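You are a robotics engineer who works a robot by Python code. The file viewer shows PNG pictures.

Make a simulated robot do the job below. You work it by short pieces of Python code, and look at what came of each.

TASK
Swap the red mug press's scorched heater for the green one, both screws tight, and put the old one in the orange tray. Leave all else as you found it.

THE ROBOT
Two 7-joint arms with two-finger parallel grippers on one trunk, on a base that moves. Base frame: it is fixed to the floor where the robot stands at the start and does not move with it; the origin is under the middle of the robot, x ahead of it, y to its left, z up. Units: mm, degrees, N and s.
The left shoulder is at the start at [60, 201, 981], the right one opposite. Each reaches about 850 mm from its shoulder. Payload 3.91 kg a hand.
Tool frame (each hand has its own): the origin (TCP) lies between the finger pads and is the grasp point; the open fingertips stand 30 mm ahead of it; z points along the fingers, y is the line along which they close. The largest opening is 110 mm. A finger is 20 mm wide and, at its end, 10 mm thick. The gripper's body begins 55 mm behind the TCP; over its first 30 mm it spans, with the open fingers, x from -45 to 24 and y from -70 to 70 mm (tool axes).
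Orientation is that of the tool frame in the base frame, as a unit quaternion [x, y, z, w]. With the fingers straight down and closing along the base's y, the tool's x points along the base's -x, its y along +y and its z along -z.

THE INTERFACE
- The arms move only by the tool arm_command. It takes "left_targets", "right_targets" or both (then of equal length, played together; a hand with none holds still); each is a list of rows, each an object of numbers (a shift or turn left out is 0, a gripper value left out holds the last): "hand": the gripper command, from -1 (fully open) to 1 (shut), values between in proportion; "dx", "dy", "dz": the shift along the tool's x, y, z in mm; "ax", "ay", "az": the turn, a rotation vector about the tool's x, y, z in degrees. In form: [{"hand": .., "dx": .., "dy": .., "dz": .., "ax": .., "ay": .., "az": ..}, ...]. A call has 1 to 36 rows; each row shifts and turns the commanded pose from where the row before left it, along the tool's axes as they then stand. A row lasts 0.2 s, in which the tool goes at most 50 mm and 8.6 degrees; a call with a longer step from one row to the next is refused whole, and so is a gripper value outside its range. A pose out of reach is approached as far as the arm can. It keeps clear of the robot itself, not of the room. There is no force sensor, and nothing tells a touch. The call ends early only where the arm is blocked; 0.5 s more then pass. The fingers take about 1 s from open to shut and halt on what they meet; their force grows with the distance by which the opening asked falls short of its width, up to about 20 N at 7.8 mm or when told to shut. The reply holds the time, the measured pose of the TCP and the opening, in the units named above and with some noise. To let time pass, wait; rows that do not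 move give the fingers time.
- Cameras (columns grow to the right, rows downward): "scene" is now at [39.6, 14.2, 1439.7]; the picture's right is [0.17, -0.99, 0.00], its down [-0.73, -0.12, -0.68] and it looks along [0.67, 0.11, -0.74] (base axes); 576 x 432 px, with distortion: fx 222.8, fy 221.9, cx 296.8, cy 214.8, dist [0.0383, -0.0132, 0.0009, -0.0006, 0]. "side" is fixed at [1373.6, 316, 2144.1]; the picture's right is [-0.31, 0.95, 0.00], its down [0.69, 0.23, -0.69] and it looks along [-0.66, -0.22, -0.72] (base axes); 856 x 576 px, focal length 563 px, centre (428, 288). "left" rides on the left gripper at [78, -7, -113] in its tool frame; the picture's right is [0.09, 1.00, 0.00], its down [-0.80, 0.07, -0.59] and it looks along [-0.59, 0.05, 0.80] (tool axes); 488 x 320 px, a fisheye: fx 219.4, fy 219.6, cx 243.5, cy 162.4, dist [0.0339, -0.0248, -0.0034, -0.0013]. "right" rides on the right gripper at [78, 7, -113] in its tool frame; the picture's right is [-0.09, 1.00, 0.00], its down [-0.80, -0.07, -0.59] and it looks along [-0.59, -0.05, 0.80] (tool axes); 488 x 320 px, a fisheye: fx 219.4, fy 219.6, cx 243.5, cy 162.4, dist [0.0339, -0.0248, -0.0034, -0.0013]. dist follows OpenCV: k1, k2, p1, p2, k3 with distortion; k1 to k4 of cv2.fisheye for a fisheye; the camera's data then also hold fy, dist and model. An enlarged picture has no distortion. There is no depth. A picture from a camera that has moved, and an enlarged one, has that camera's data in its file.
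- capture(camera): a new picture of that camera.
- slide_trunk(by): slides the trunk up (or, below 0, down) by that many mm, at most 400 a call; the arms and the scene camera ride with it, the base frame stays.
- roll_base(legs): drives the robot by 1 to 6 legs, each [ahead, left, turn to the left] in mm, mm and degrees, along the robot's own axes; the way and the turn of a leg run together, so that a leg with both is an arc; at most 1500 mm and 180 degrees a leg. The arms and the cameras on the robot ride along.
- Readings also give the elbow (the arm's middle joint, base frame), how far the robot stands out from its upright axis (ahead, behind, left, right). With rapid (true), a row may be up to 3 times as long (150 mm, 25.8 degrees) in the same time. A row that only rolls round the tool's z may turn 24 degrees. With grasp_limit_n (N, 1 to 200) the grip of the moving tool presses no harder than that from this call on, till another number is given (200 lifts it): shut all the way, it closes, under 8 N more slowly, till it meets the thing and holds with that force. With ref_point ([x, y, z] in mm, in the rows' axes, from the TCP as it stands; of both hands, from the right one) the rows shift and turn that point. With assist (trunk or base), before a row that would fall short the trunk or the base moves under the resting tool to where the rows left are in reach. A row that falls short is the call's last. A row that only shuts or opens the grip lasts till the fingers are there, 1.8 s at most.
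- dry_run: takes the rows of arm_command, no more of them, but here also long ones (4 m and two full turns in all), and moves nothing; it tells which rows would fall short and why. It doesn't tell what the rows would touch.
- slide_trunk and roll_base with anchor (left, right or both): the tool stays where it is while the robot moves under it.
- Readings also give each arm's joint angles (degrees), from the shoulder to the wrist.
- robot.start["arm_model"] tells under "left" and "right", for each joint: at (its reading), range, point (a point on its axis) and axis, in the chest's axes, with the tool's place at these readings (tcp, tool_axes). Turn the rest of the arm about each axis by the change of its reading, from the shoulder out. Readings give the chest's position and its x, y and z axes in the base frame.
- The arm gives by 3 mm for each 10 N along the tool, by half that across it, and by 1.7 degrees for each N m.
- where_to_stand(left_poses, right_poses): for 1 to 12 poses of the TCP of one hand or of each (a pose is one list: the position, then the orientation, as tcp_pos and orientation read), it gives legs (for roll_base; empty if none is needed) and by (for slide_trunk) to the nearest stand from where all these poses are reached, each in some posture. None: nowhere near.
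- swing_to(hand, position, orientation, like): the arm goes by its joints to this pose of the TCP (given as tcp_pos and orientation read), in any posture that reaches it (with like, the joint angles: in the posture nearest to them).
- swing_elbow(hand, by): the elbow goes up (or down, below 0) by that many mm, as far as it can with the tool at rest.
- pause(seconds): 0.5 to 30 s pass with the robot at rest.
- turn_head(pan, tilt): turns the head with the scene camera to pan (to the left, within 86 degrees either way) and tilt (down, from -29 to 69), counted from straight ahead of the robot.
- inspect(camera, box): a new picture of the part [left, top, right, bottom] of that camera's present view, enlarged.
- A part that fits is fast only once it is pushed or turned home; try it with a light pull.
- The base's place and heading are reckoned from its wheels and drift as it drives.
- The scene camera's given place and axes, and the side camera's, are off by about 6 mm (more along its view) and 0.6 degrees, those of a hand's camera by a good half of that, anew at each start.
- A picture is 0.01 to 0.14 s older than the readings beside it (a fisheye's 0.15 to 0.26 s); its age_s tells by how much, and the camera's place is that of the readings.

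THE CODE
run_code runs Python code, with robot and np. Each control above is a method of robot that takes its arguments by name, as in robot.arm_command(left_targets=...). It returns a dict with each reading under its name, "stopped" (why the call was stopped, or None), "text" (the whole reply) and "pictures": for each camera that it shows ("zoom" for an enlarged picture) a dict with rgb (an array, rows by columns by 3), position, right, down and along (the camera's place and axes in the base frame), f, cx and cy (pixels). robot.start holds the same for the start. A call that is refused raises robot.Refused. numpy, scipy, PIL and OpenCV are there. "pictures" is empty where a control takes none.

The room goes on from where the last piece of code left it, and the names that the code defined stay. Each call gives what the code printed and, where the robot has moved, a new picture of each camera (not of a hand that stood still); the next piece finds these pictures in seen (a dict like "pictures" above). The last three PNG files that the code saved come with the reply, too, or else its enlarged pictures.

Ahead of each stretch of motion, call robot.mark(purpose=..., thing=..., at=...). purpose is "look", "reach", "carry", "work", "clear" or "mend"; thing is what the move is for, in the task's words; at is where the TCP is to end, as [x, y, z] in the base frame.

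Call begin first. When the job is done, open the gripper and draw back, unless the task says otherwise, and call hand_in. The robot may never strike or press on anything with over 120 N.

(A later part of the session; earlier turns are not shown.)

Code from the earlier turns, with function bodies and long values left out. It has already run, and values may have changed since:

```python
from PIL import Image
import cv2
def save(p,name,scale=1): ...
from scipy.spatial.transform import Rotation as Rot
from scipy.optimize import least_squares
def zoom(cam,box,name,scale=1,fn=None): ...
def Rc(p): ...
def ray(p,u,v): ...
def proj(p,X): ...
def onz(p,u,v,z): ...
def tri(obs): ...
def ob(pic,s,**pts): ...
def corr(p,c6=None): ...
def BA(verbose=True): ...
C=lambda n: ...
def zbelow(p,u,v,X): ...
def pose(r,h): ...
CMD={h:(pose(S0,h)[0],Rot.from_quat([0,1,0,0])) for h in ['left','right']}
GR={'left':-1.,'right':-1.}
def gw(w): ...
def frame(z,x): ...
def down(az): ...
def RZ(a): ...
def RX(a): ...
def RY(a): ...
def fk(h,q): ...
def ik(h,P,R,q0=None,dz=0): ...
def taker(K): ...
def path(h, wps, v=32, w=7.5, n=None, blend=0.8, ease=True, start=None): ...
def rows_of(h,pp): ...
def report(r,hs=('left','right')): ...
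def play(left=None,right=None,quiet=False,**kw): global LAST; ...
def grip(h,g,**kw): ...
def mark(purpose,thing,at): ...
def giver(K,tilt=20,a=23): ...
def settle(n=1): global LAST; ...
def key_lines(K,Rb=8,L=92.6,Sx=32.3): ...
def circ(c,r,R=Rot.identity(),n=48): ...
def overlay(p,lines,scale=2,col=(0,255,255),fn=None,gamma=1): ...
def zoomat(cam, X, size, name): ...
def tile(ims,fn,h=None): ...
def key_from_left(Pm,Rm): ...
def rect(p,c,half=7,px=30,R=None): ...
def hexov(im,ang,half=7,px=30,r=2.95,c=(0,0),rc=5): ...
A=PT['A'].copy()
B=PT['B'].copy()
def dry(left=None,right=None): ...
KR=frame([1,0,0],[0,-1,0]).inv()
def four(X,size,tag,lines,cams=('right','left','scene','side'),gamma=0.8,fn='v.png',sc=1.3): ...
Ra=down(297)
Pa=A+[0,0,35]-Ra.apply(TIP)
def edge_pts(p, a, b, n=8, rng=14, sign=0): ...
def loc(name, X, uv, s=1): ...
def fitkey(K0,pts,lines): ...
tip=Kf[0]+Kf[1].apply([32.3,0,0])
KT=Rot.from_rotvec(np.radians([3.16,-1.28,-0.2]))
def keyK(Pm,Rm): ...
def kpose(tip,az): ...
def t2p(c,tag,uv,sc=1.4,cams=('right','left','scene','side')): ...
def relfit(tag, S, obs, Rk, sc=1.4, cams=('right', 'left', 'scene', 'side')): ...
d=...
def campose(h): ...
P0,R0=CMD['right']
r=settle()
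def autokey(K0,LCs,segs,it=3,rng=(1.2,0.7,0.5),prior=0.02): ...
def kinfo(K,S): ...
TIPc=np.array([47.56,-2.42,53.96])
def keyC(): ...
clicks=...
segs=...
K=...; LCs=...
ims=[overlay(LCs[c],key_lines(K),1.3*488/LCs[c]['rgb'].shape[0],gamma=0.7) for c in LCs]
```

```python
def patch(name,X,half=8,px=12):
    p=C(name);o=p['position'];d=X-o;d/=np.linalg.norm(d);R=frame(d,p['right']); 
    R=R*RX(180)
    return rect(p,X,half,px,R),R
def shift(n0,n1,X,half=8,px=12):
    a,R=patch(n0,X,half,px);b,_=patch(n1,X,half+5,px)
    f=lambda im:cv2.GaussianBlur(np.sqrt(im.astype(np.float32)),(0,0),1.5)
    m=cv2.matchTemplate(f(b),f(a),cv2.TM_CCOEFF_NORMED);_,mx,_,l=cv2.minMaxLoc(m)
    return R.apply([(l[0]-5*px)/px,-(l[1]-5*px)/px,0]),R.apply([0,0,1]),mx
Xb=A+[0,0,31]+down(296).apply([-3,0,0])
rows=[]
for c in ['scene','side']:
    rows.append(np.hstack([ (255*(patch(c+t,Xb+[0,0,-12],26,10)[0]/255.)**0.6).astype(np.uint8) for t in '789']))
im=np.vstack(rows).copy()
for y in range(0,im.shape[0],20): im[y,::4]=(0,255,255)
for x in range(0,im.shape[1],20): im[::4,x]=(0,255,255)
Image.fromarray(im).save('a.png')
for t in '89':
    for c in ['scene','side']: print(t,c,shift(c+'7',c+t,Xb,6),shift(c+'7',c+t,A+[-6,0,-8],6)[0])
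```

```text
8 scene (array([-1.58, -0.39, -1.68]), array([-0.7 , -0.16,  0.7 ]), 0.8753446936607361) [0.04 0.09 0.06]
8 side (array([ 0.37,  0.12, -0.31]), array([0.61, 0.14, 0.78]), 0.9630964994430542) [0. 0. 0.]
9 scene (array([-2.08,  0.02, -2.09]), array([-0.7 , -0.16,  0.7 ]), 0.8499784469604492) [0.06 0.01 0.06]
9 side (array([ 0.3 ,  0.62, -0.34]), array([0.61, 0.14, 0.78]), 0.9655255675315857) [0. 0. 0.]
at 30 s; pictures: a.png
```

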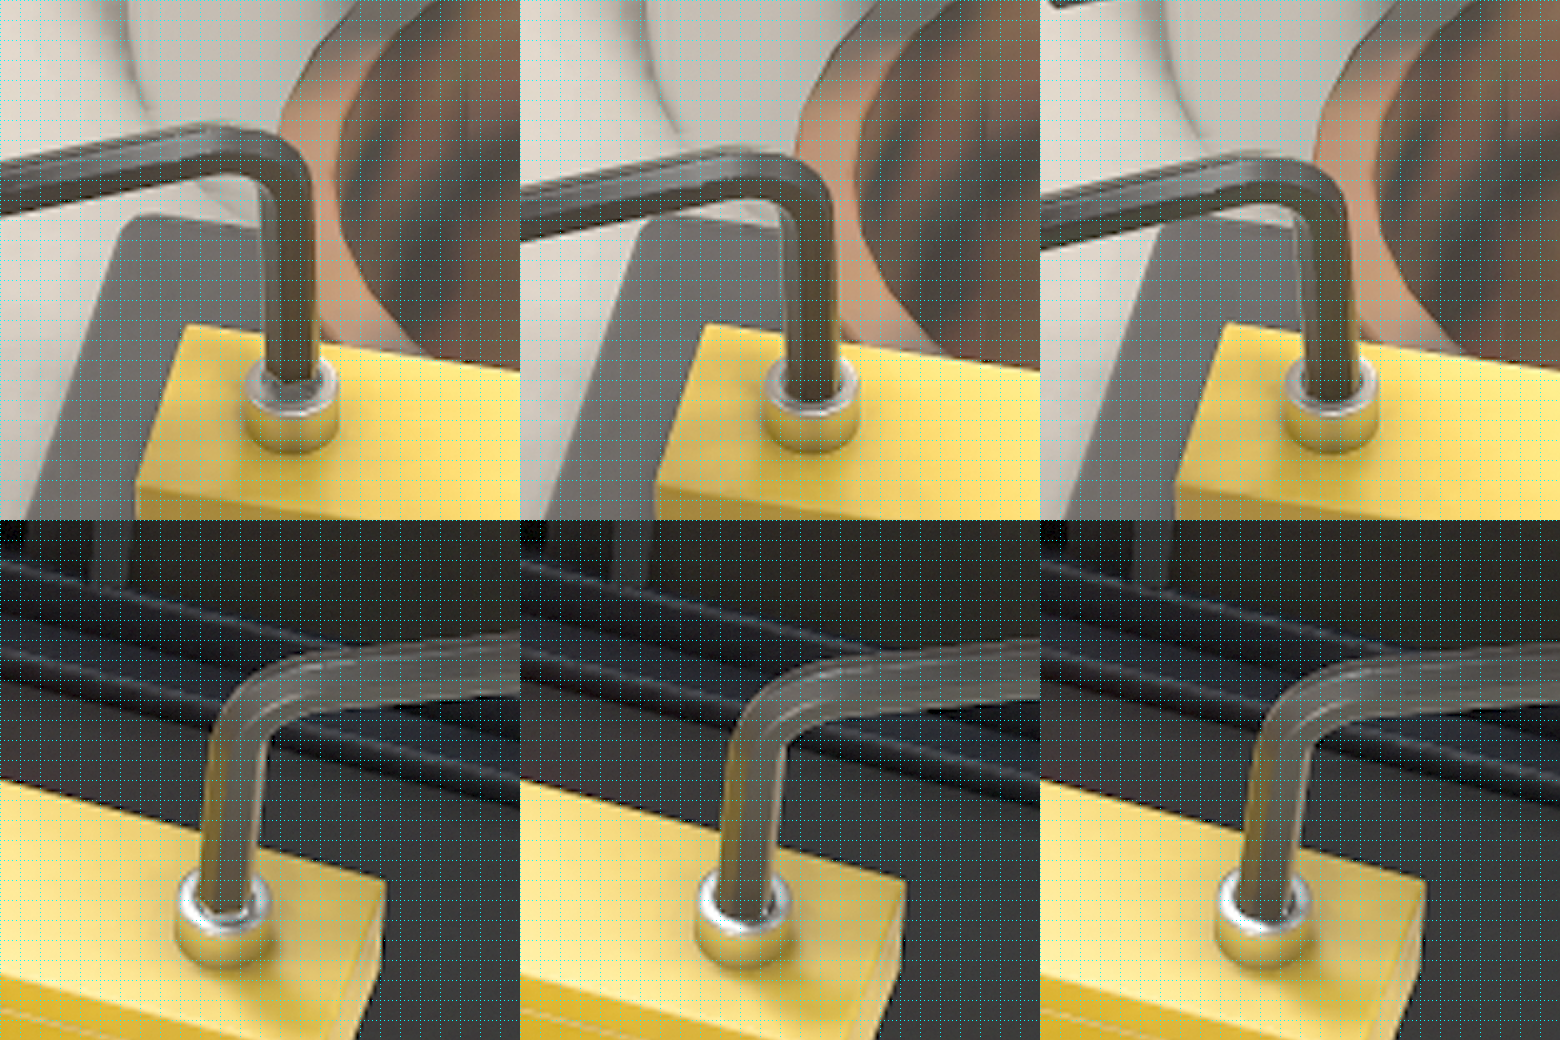

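```python
for c,n in [('right','a'),('left','b')]:
    p0=robot.capture(camera=c)['pictures'][c]; p0['cam']=c; u,v=proj(corr(p0),A).round().astype(int)
    p=zoom(c,[u-10,v-10,u+10,v+10],'t'+c,fn=n+'.png'); print(p['f'])
    overlay('t'+c,[],2,gamma=0.6,fn=n+'.png')
```

```text
1820.4
1820.4
at 30 s; pictures: a.png, b.png
```

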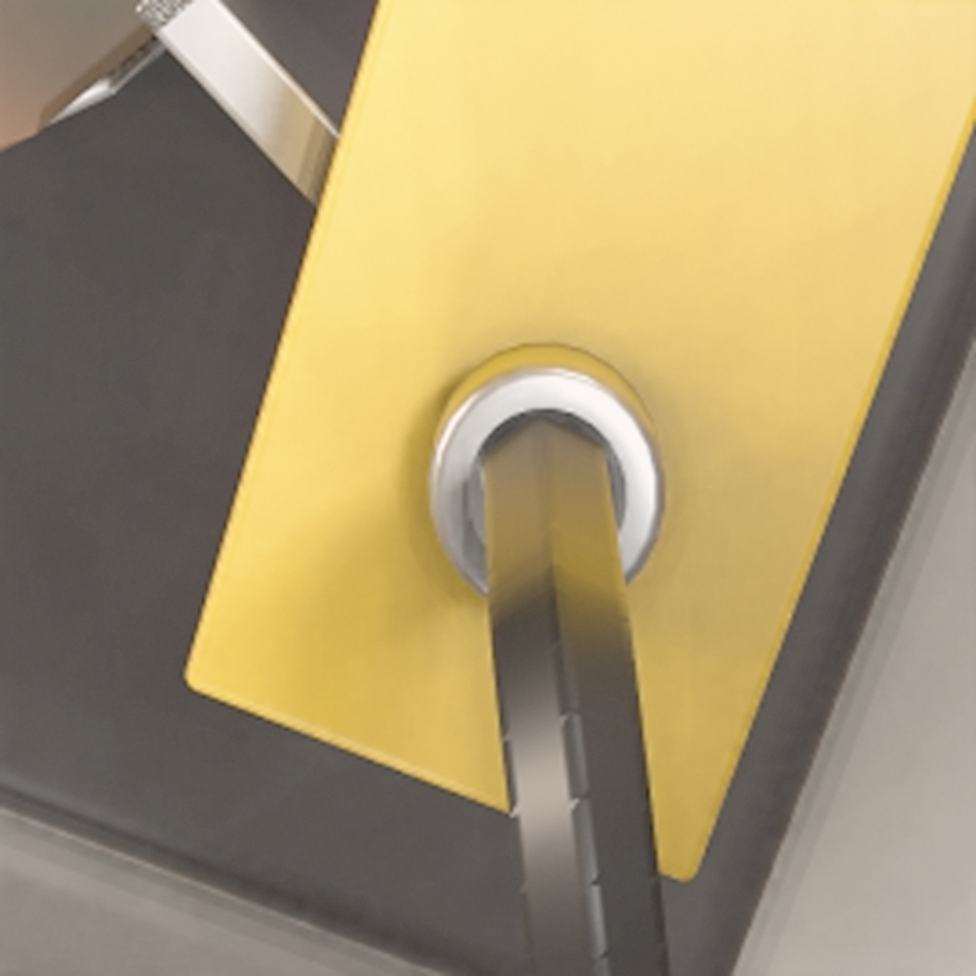

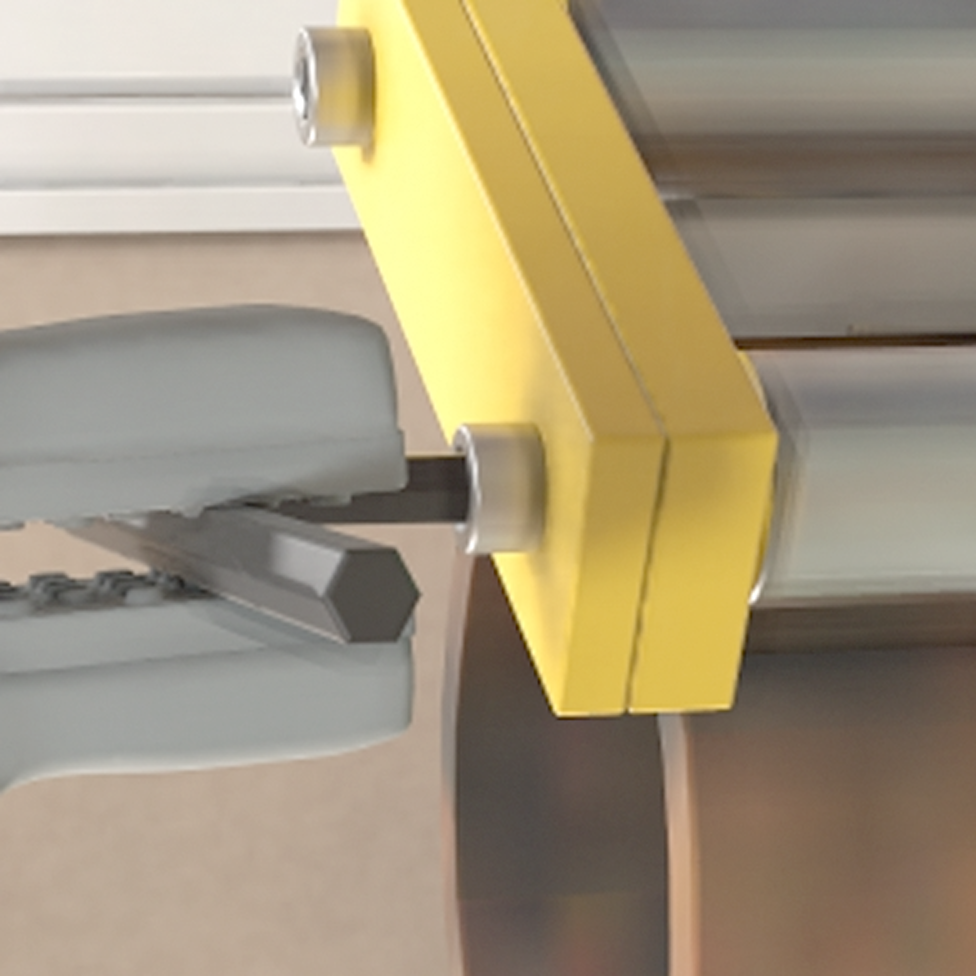

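```python
def arc(h,Cn,ang,step=5,dz=0,g=None,start=None,ease=True):
    P0,R0=start or CMD[h];n=int(np.ceil(abs(ang)/step));w=np.ones(n+(1 if ease and n>2 else 0))
    if ease and n>2: w[0]=w[-1]=0.5
    ts=np.cumsum(w)/w.sum();Cn=np.array([Cn[0],Cn[1],0])
    return [(Cn+RZ(ang*t).apply(P0-Cn)+[0,0,dz*t],RZ(ang*t)*R0,GR[h] if g is None else g) for t in ts]
pp=arc('right',A,10,2.5)
mark('work','loosen the left screw',pp[-1][0])
r=play(right=pp); r=settle(); report(r,['right'])
four(A+[0,0,2],26,'10',[],sc=1.4)
```

```text
right t 30.8 pos [ 451.2  154.2 1014.5] err [-0.24 -0.04 -0.61] rot [-0.12  0.12  0.04] w 4.0 q [-45.  58.   3.  48. -16.  93. -77.]
right t 31.3 pos [ 451.3  154.2 1014.5] err [-0.14 -0.04 -0.61] rot [-0.06  0.22  0.04] w 4.0 q [-45.  58.   3.  48. -16.  93. -77.]
at 31 s; pictures: scene, right, side, v.png
```

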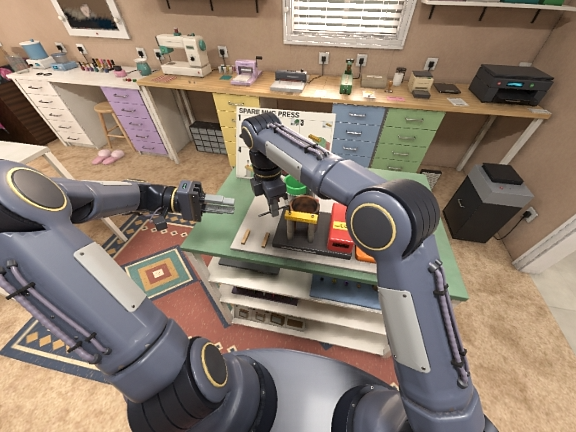

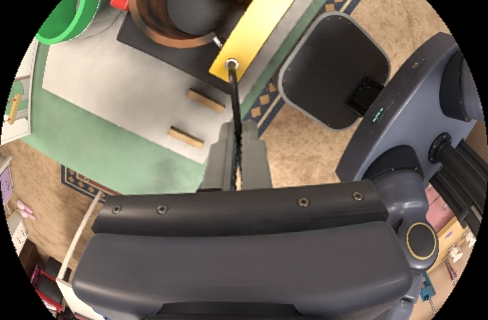

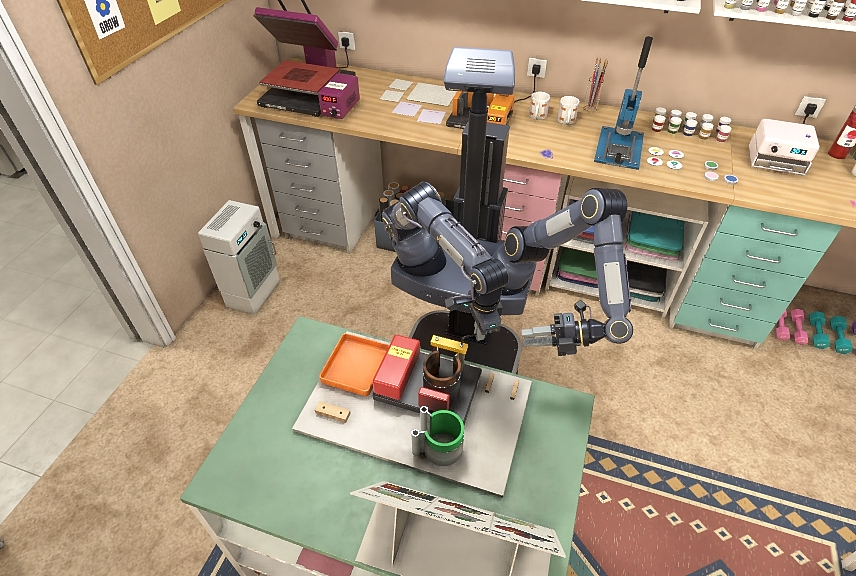

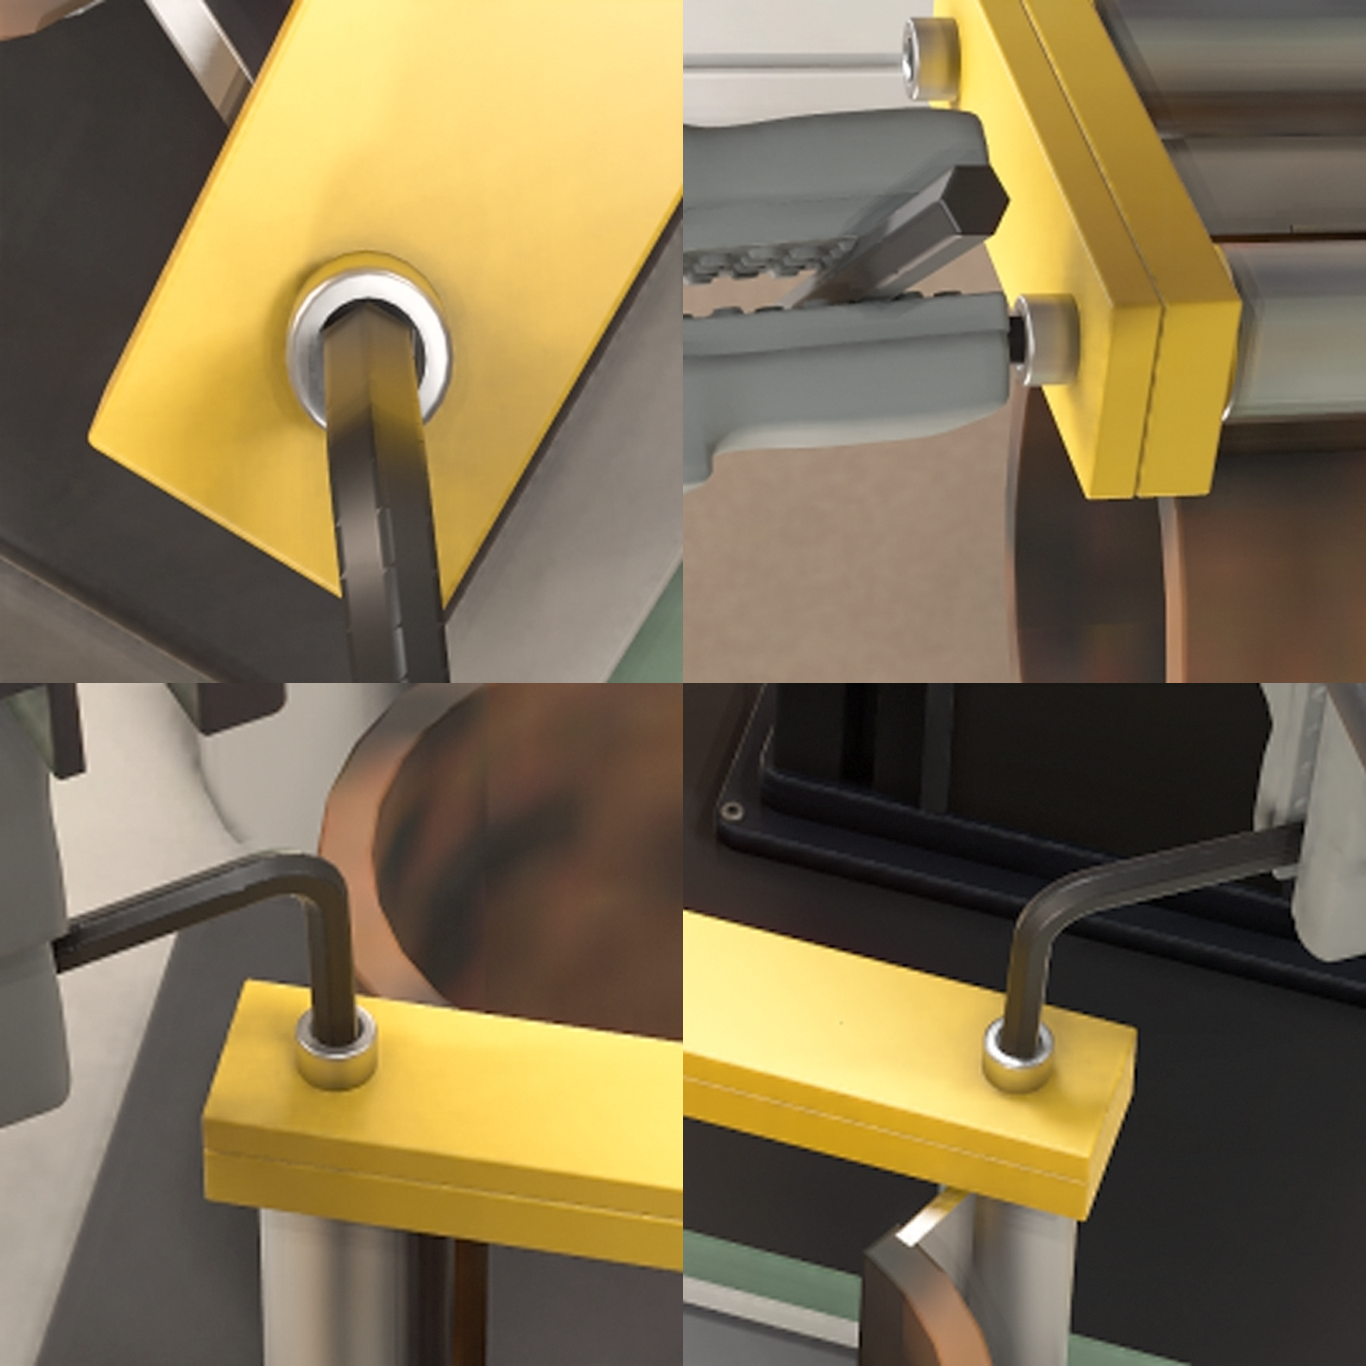

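```python
for c in ['scene','side']: print(c,shift(c+'7',c+'10',Xb+[0,0,-1],5))
pp=arc('right',A,20,4,dz=-0.5)
r=play(right=pp); r=settle(); report(r,['right'])
four(A+[0,0,2],26,'11',[],sc=1.4)
```

```text
scene (array([-3.47, -0.42, -3.58]), array([-0.7 , -0.16,  0.7 ]), 0.729732096195221)
side (array([ 0.79,  1.04, -0.8 ]), array([0.61, 0.14, 0.78]), 0.8742499947547913)
right t 32.8 pos [ 440.3  142.7 1013.1] err [ 0.79  0.48 -1.51] rot [-0.02  0.08 -0.02] w 4.0 q [-44.  54.   4.  54. -18.  90. -95.]
right t 33.3 pos [ 440.2  142.6 1013.1] err [ 0.69  0.38 -1.51] rot [-0.02  0.08 -0.02] w 4.0 q [-44.  54.   4.  55. -18.  90. -95.]
at 33 s; pictures: scene, right, side, v.png
```

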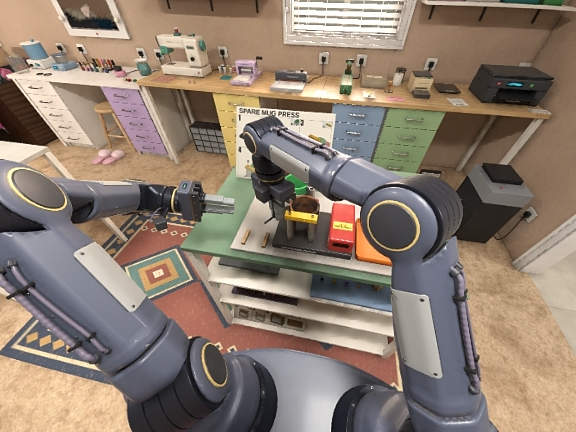

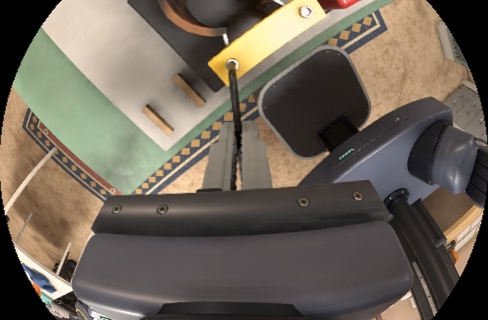

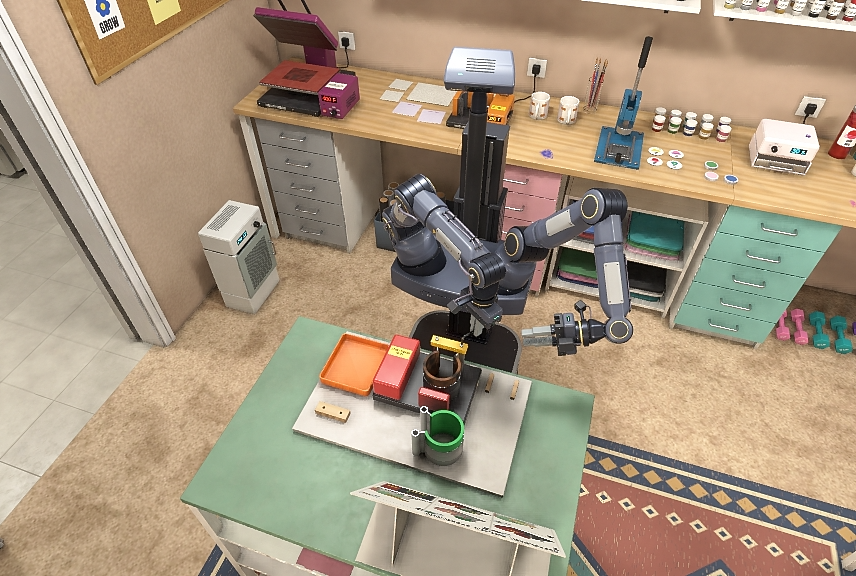

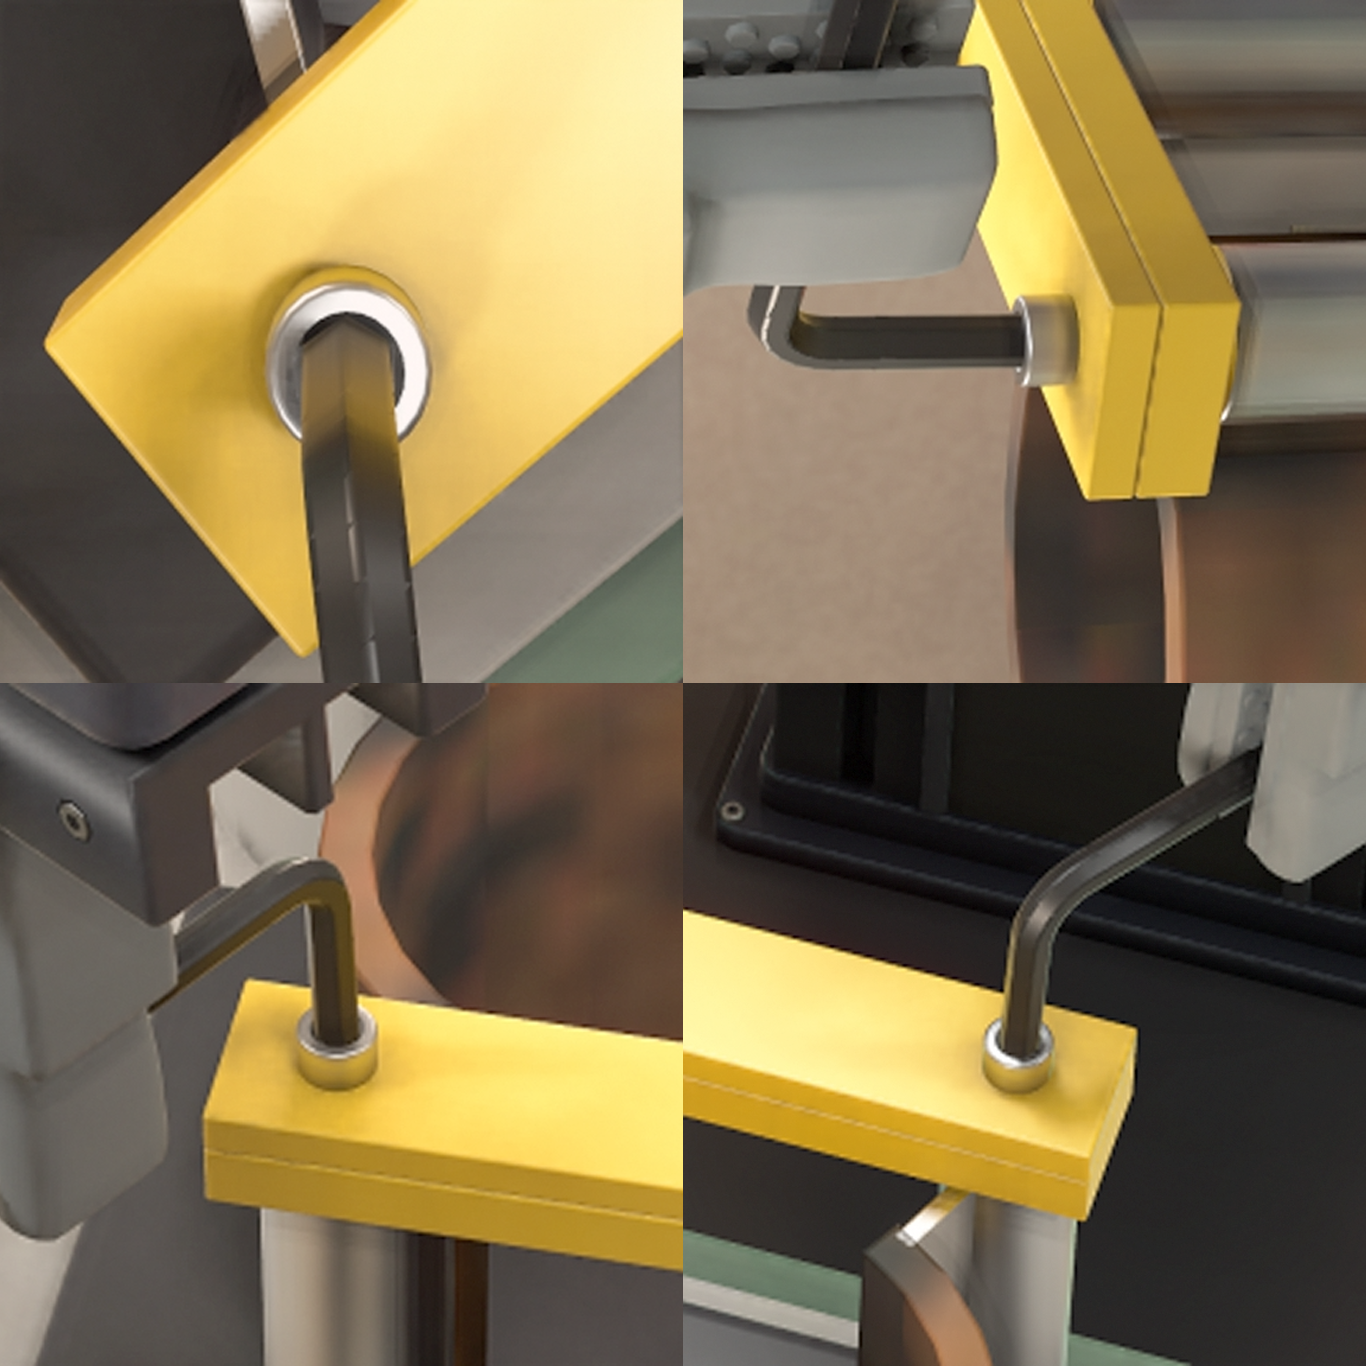

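```python
Pin=CMD['right']
pp=arc('right',A,60,7,dz=0.25)
mark('work','loosen the left screw',pp[-1][0])
r=play(right=pp); r=settle(); report(r,['right'])
four(A+[0,0,2],26,'12',[],sc=1.4)
```

```text
right t 35.6 pos [ 435.9   91.8 1013.4] err [ 0.49 -1.83 -1.46] rot [ 0.33 -0.26  0.23] w 4.0 q [ -35.   45.   17.   69.  -28.   84. -151.]
right t 36.1 pos [ 435.8   91.9 1013.4] err [ 0.39 -1.73 -1.46] rot [ 0.33 -0.26  0.12] w 4.0 q [ -35.   45.   17.   69.  -28.   84. -151.]
at 36 s; pictures: scene, right, side, v.png
```

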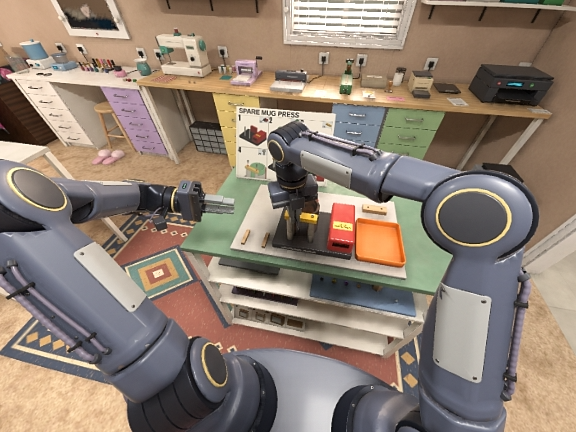

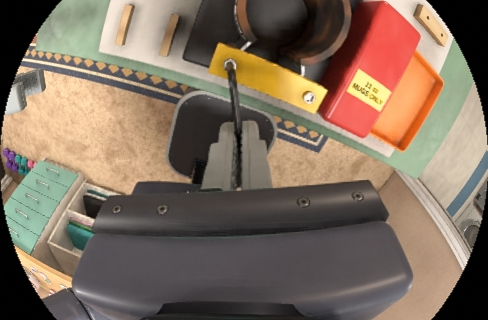

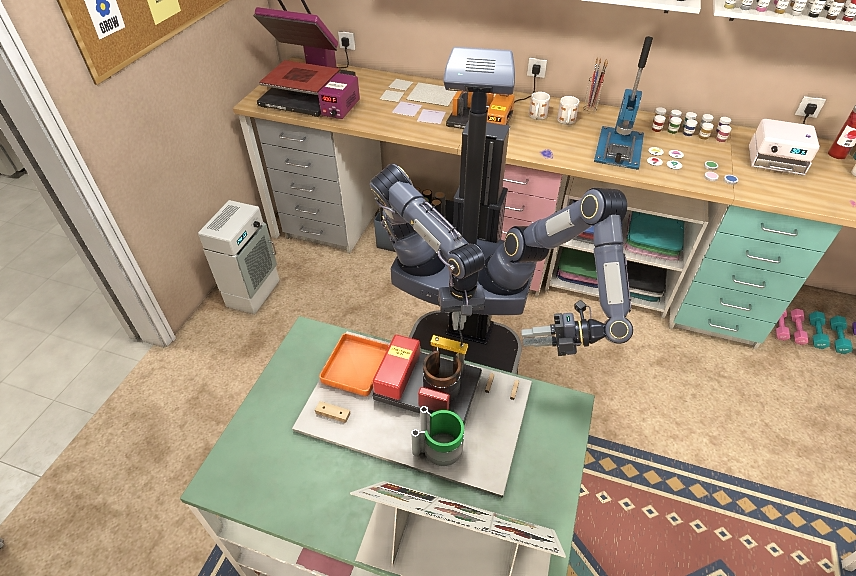

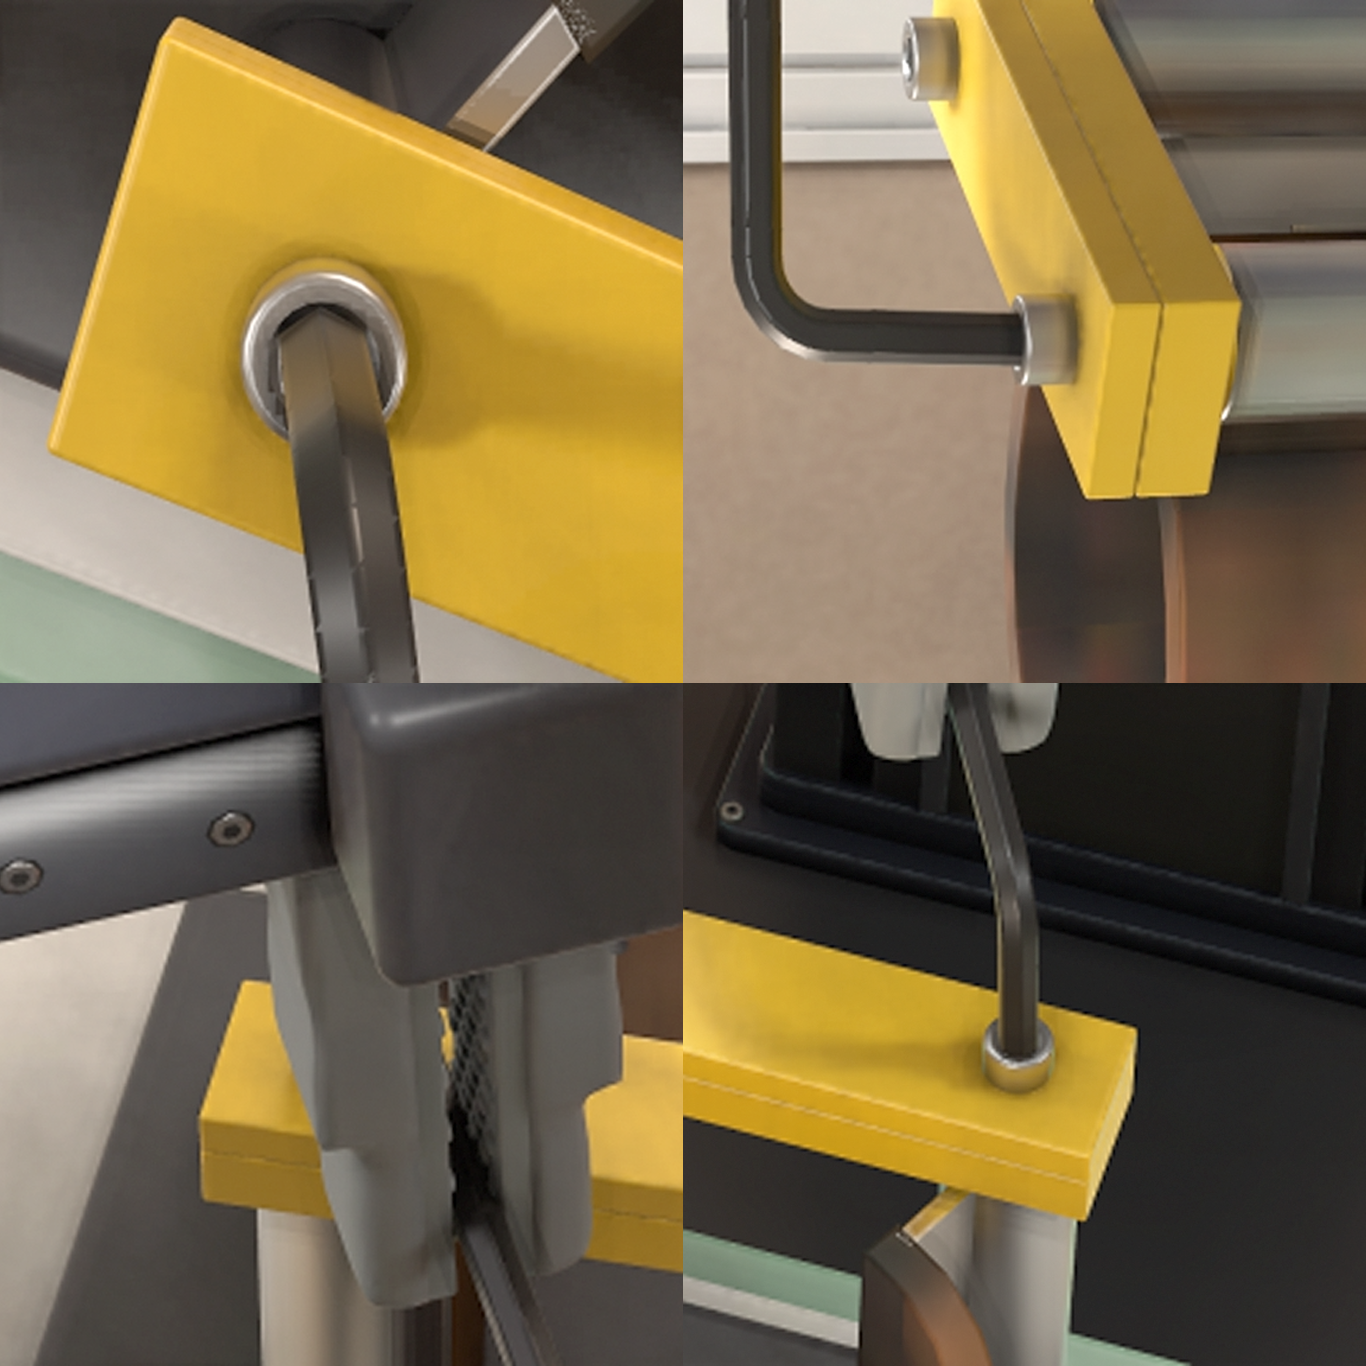

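```python
zoomat('right',B,24,'rB')
P0,R0=CMD['right']
mark('clear','hex key out of the left screw',P0+[0,0,11])
r=play(right=[(P0+[0,0,z],R0,1) for z in (1.5,4,7,10,11)]); r=settle(); report(r,['right'])
four(A+[0,0,4],26,'13',[],sc=1.4)
Image.fromarray(hexov(rect('rB',B,7,50),-4,7,50)).save('a.png')
```

```text
right t 37.5 pos [ 436.1   93.7 1024.9] err [ 0.69  0.07 -0.96] rot [-0.02 -0.23 -0.12] w 4.0 q [ -35.   45.   17.   68.  -28.   86. -151.]
right t 38.0 pos [ 437.4   92.3 1026.1] err [ 1.99 -1.33  0.24] rot [ 0.09 -0.21 -0.  ] w 4.0 q [ -35.   45.   17.   68.  -28.   86. -151.]
at 38 s; pictures: scene, right, side, v.png, a.png
```

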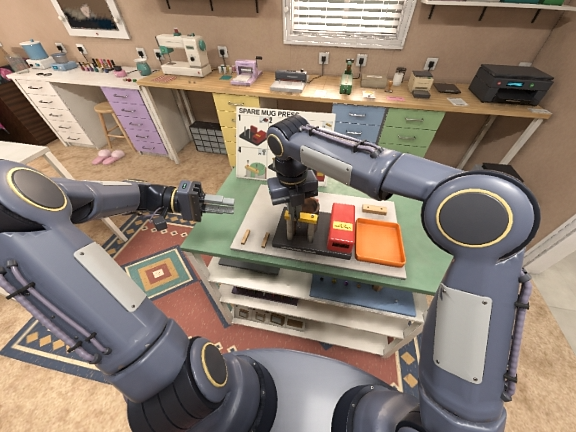

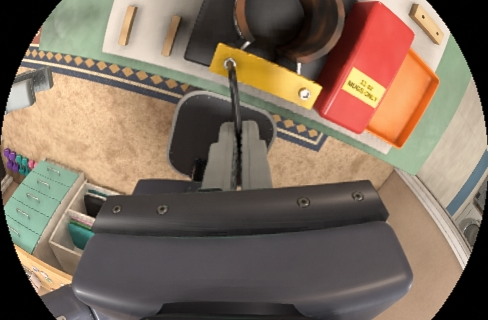

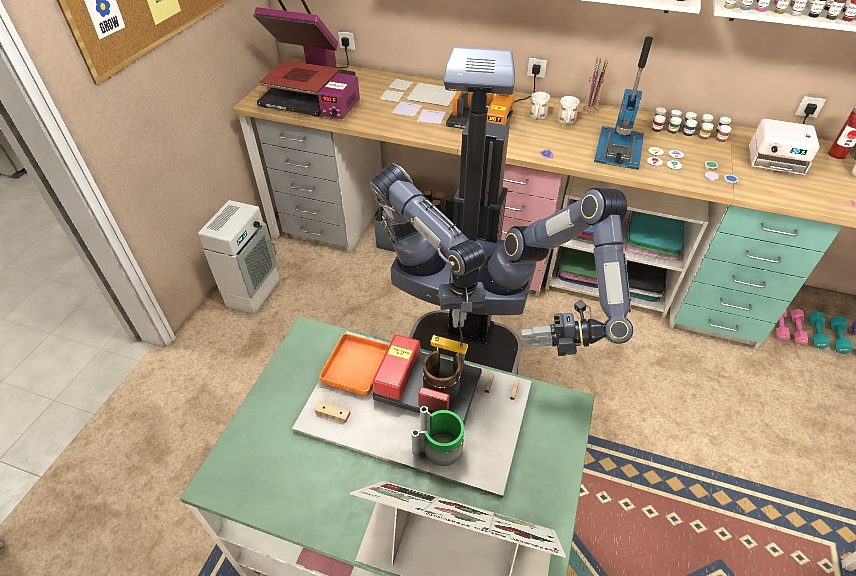

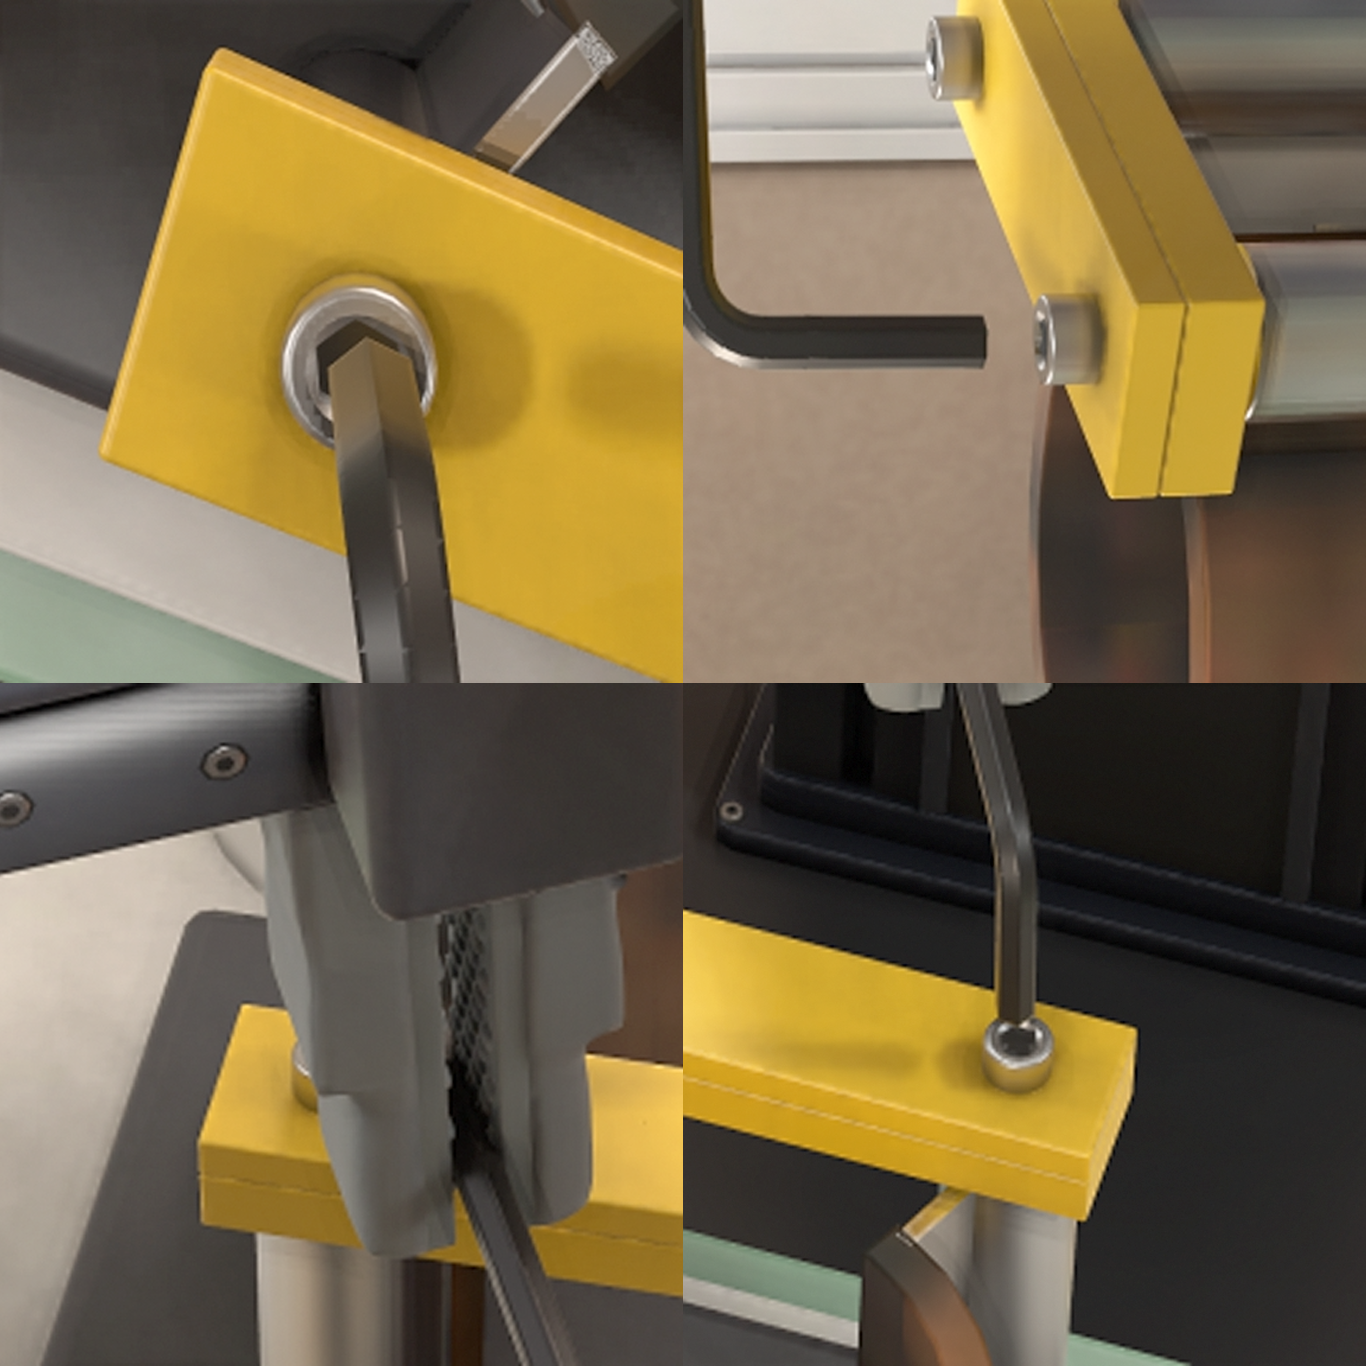

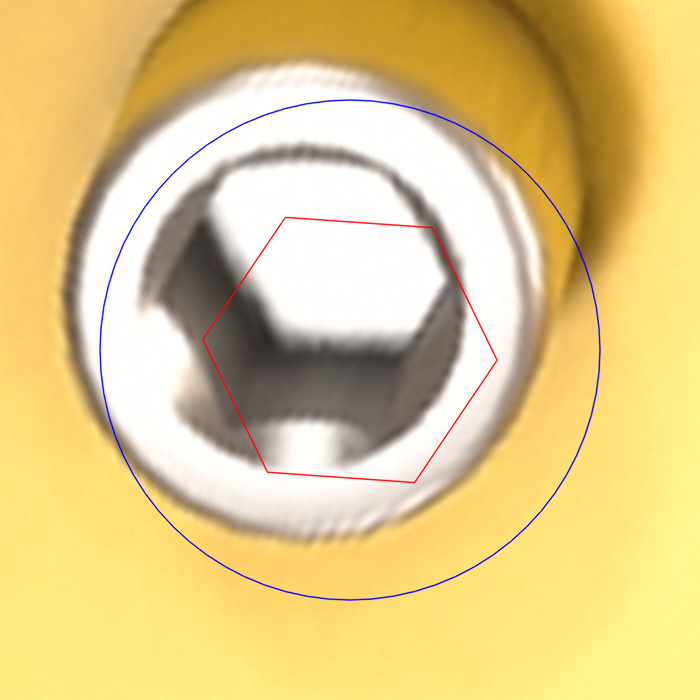

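```python
P0,R0=CMD['right']
d=relfit('13',A+[0,0,.25],{'right':((359,365),(368,338),(0,-2.887,0)),'left':((1046,340),(985,342),(0,0,0)),'side':((1018,1040),(1016,1011),(0,0,0))},(R0*KT*KR))
print('TIPc now',R0.inv().apply(A+[0,0,.25]+d-P0),'before',TIPc)
TIPc=(R0.inv().apply(A+[0,0,.25]+d-P0)*0.6+0.4*np.array([47.56,-2.42,53.0]))
def kpose(tip,az):
    R=down(az)*KT.inv(); return np.array(tip)-R.apply(TIPc),R
def keypath(t0,az0,t1,az1,hop=6,n=None):
    N=n or int(np.ceil(max(abs(az1-az0)/7,np.linalg.norm(t1-t0)/18)))+2; out=[]
    w=np.ones(N);w[0]=w[-1]=0.45;ts=np.cumsum(w)/w.sum()
    for t in ts:
        P,R=kpose(t0+(t1-t0)*t+[0,0,hop*np.sin(np.pi*t)],az0+(az1-az0)*t); out.append((P,R,1.))
    return out
pp=keypath(P0+R0.apply(TIPc),386,B+[0,0,2.5],299)
mark('carry','hex key to the right screw',pp[-1][0])
r=play(right=pp); r=settle(); report(r,['right'])
four(B+[0,0,2],26,'14',[],sc=1.4)
```

```text
tip-screw [ 0.24 -0.75  6.91] res [0.33 0.21 0.37]
TIPc now [47.47 -1.58 52.86] before [47.56 -2.42 53.96]
right t 41.2 pos [ 457.    89.2 1020.8] err [ 0.9  -0.42 -0.79] rot [ 0.1  -0.37  0.12] w 4.0 q [-41.  49.   0.  60. -15.  88. -74.]
right t 41.7 pos [ 456.8   89.4 1020.8] err [ 0.7  -0.22 -0.79] rot [ 0.1  -0.37  0.12] w 4.0 q [-41.  49.   0.  60. -15.  88. -74.]
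at 42 s; pictures: scene, right, side, v.png
```

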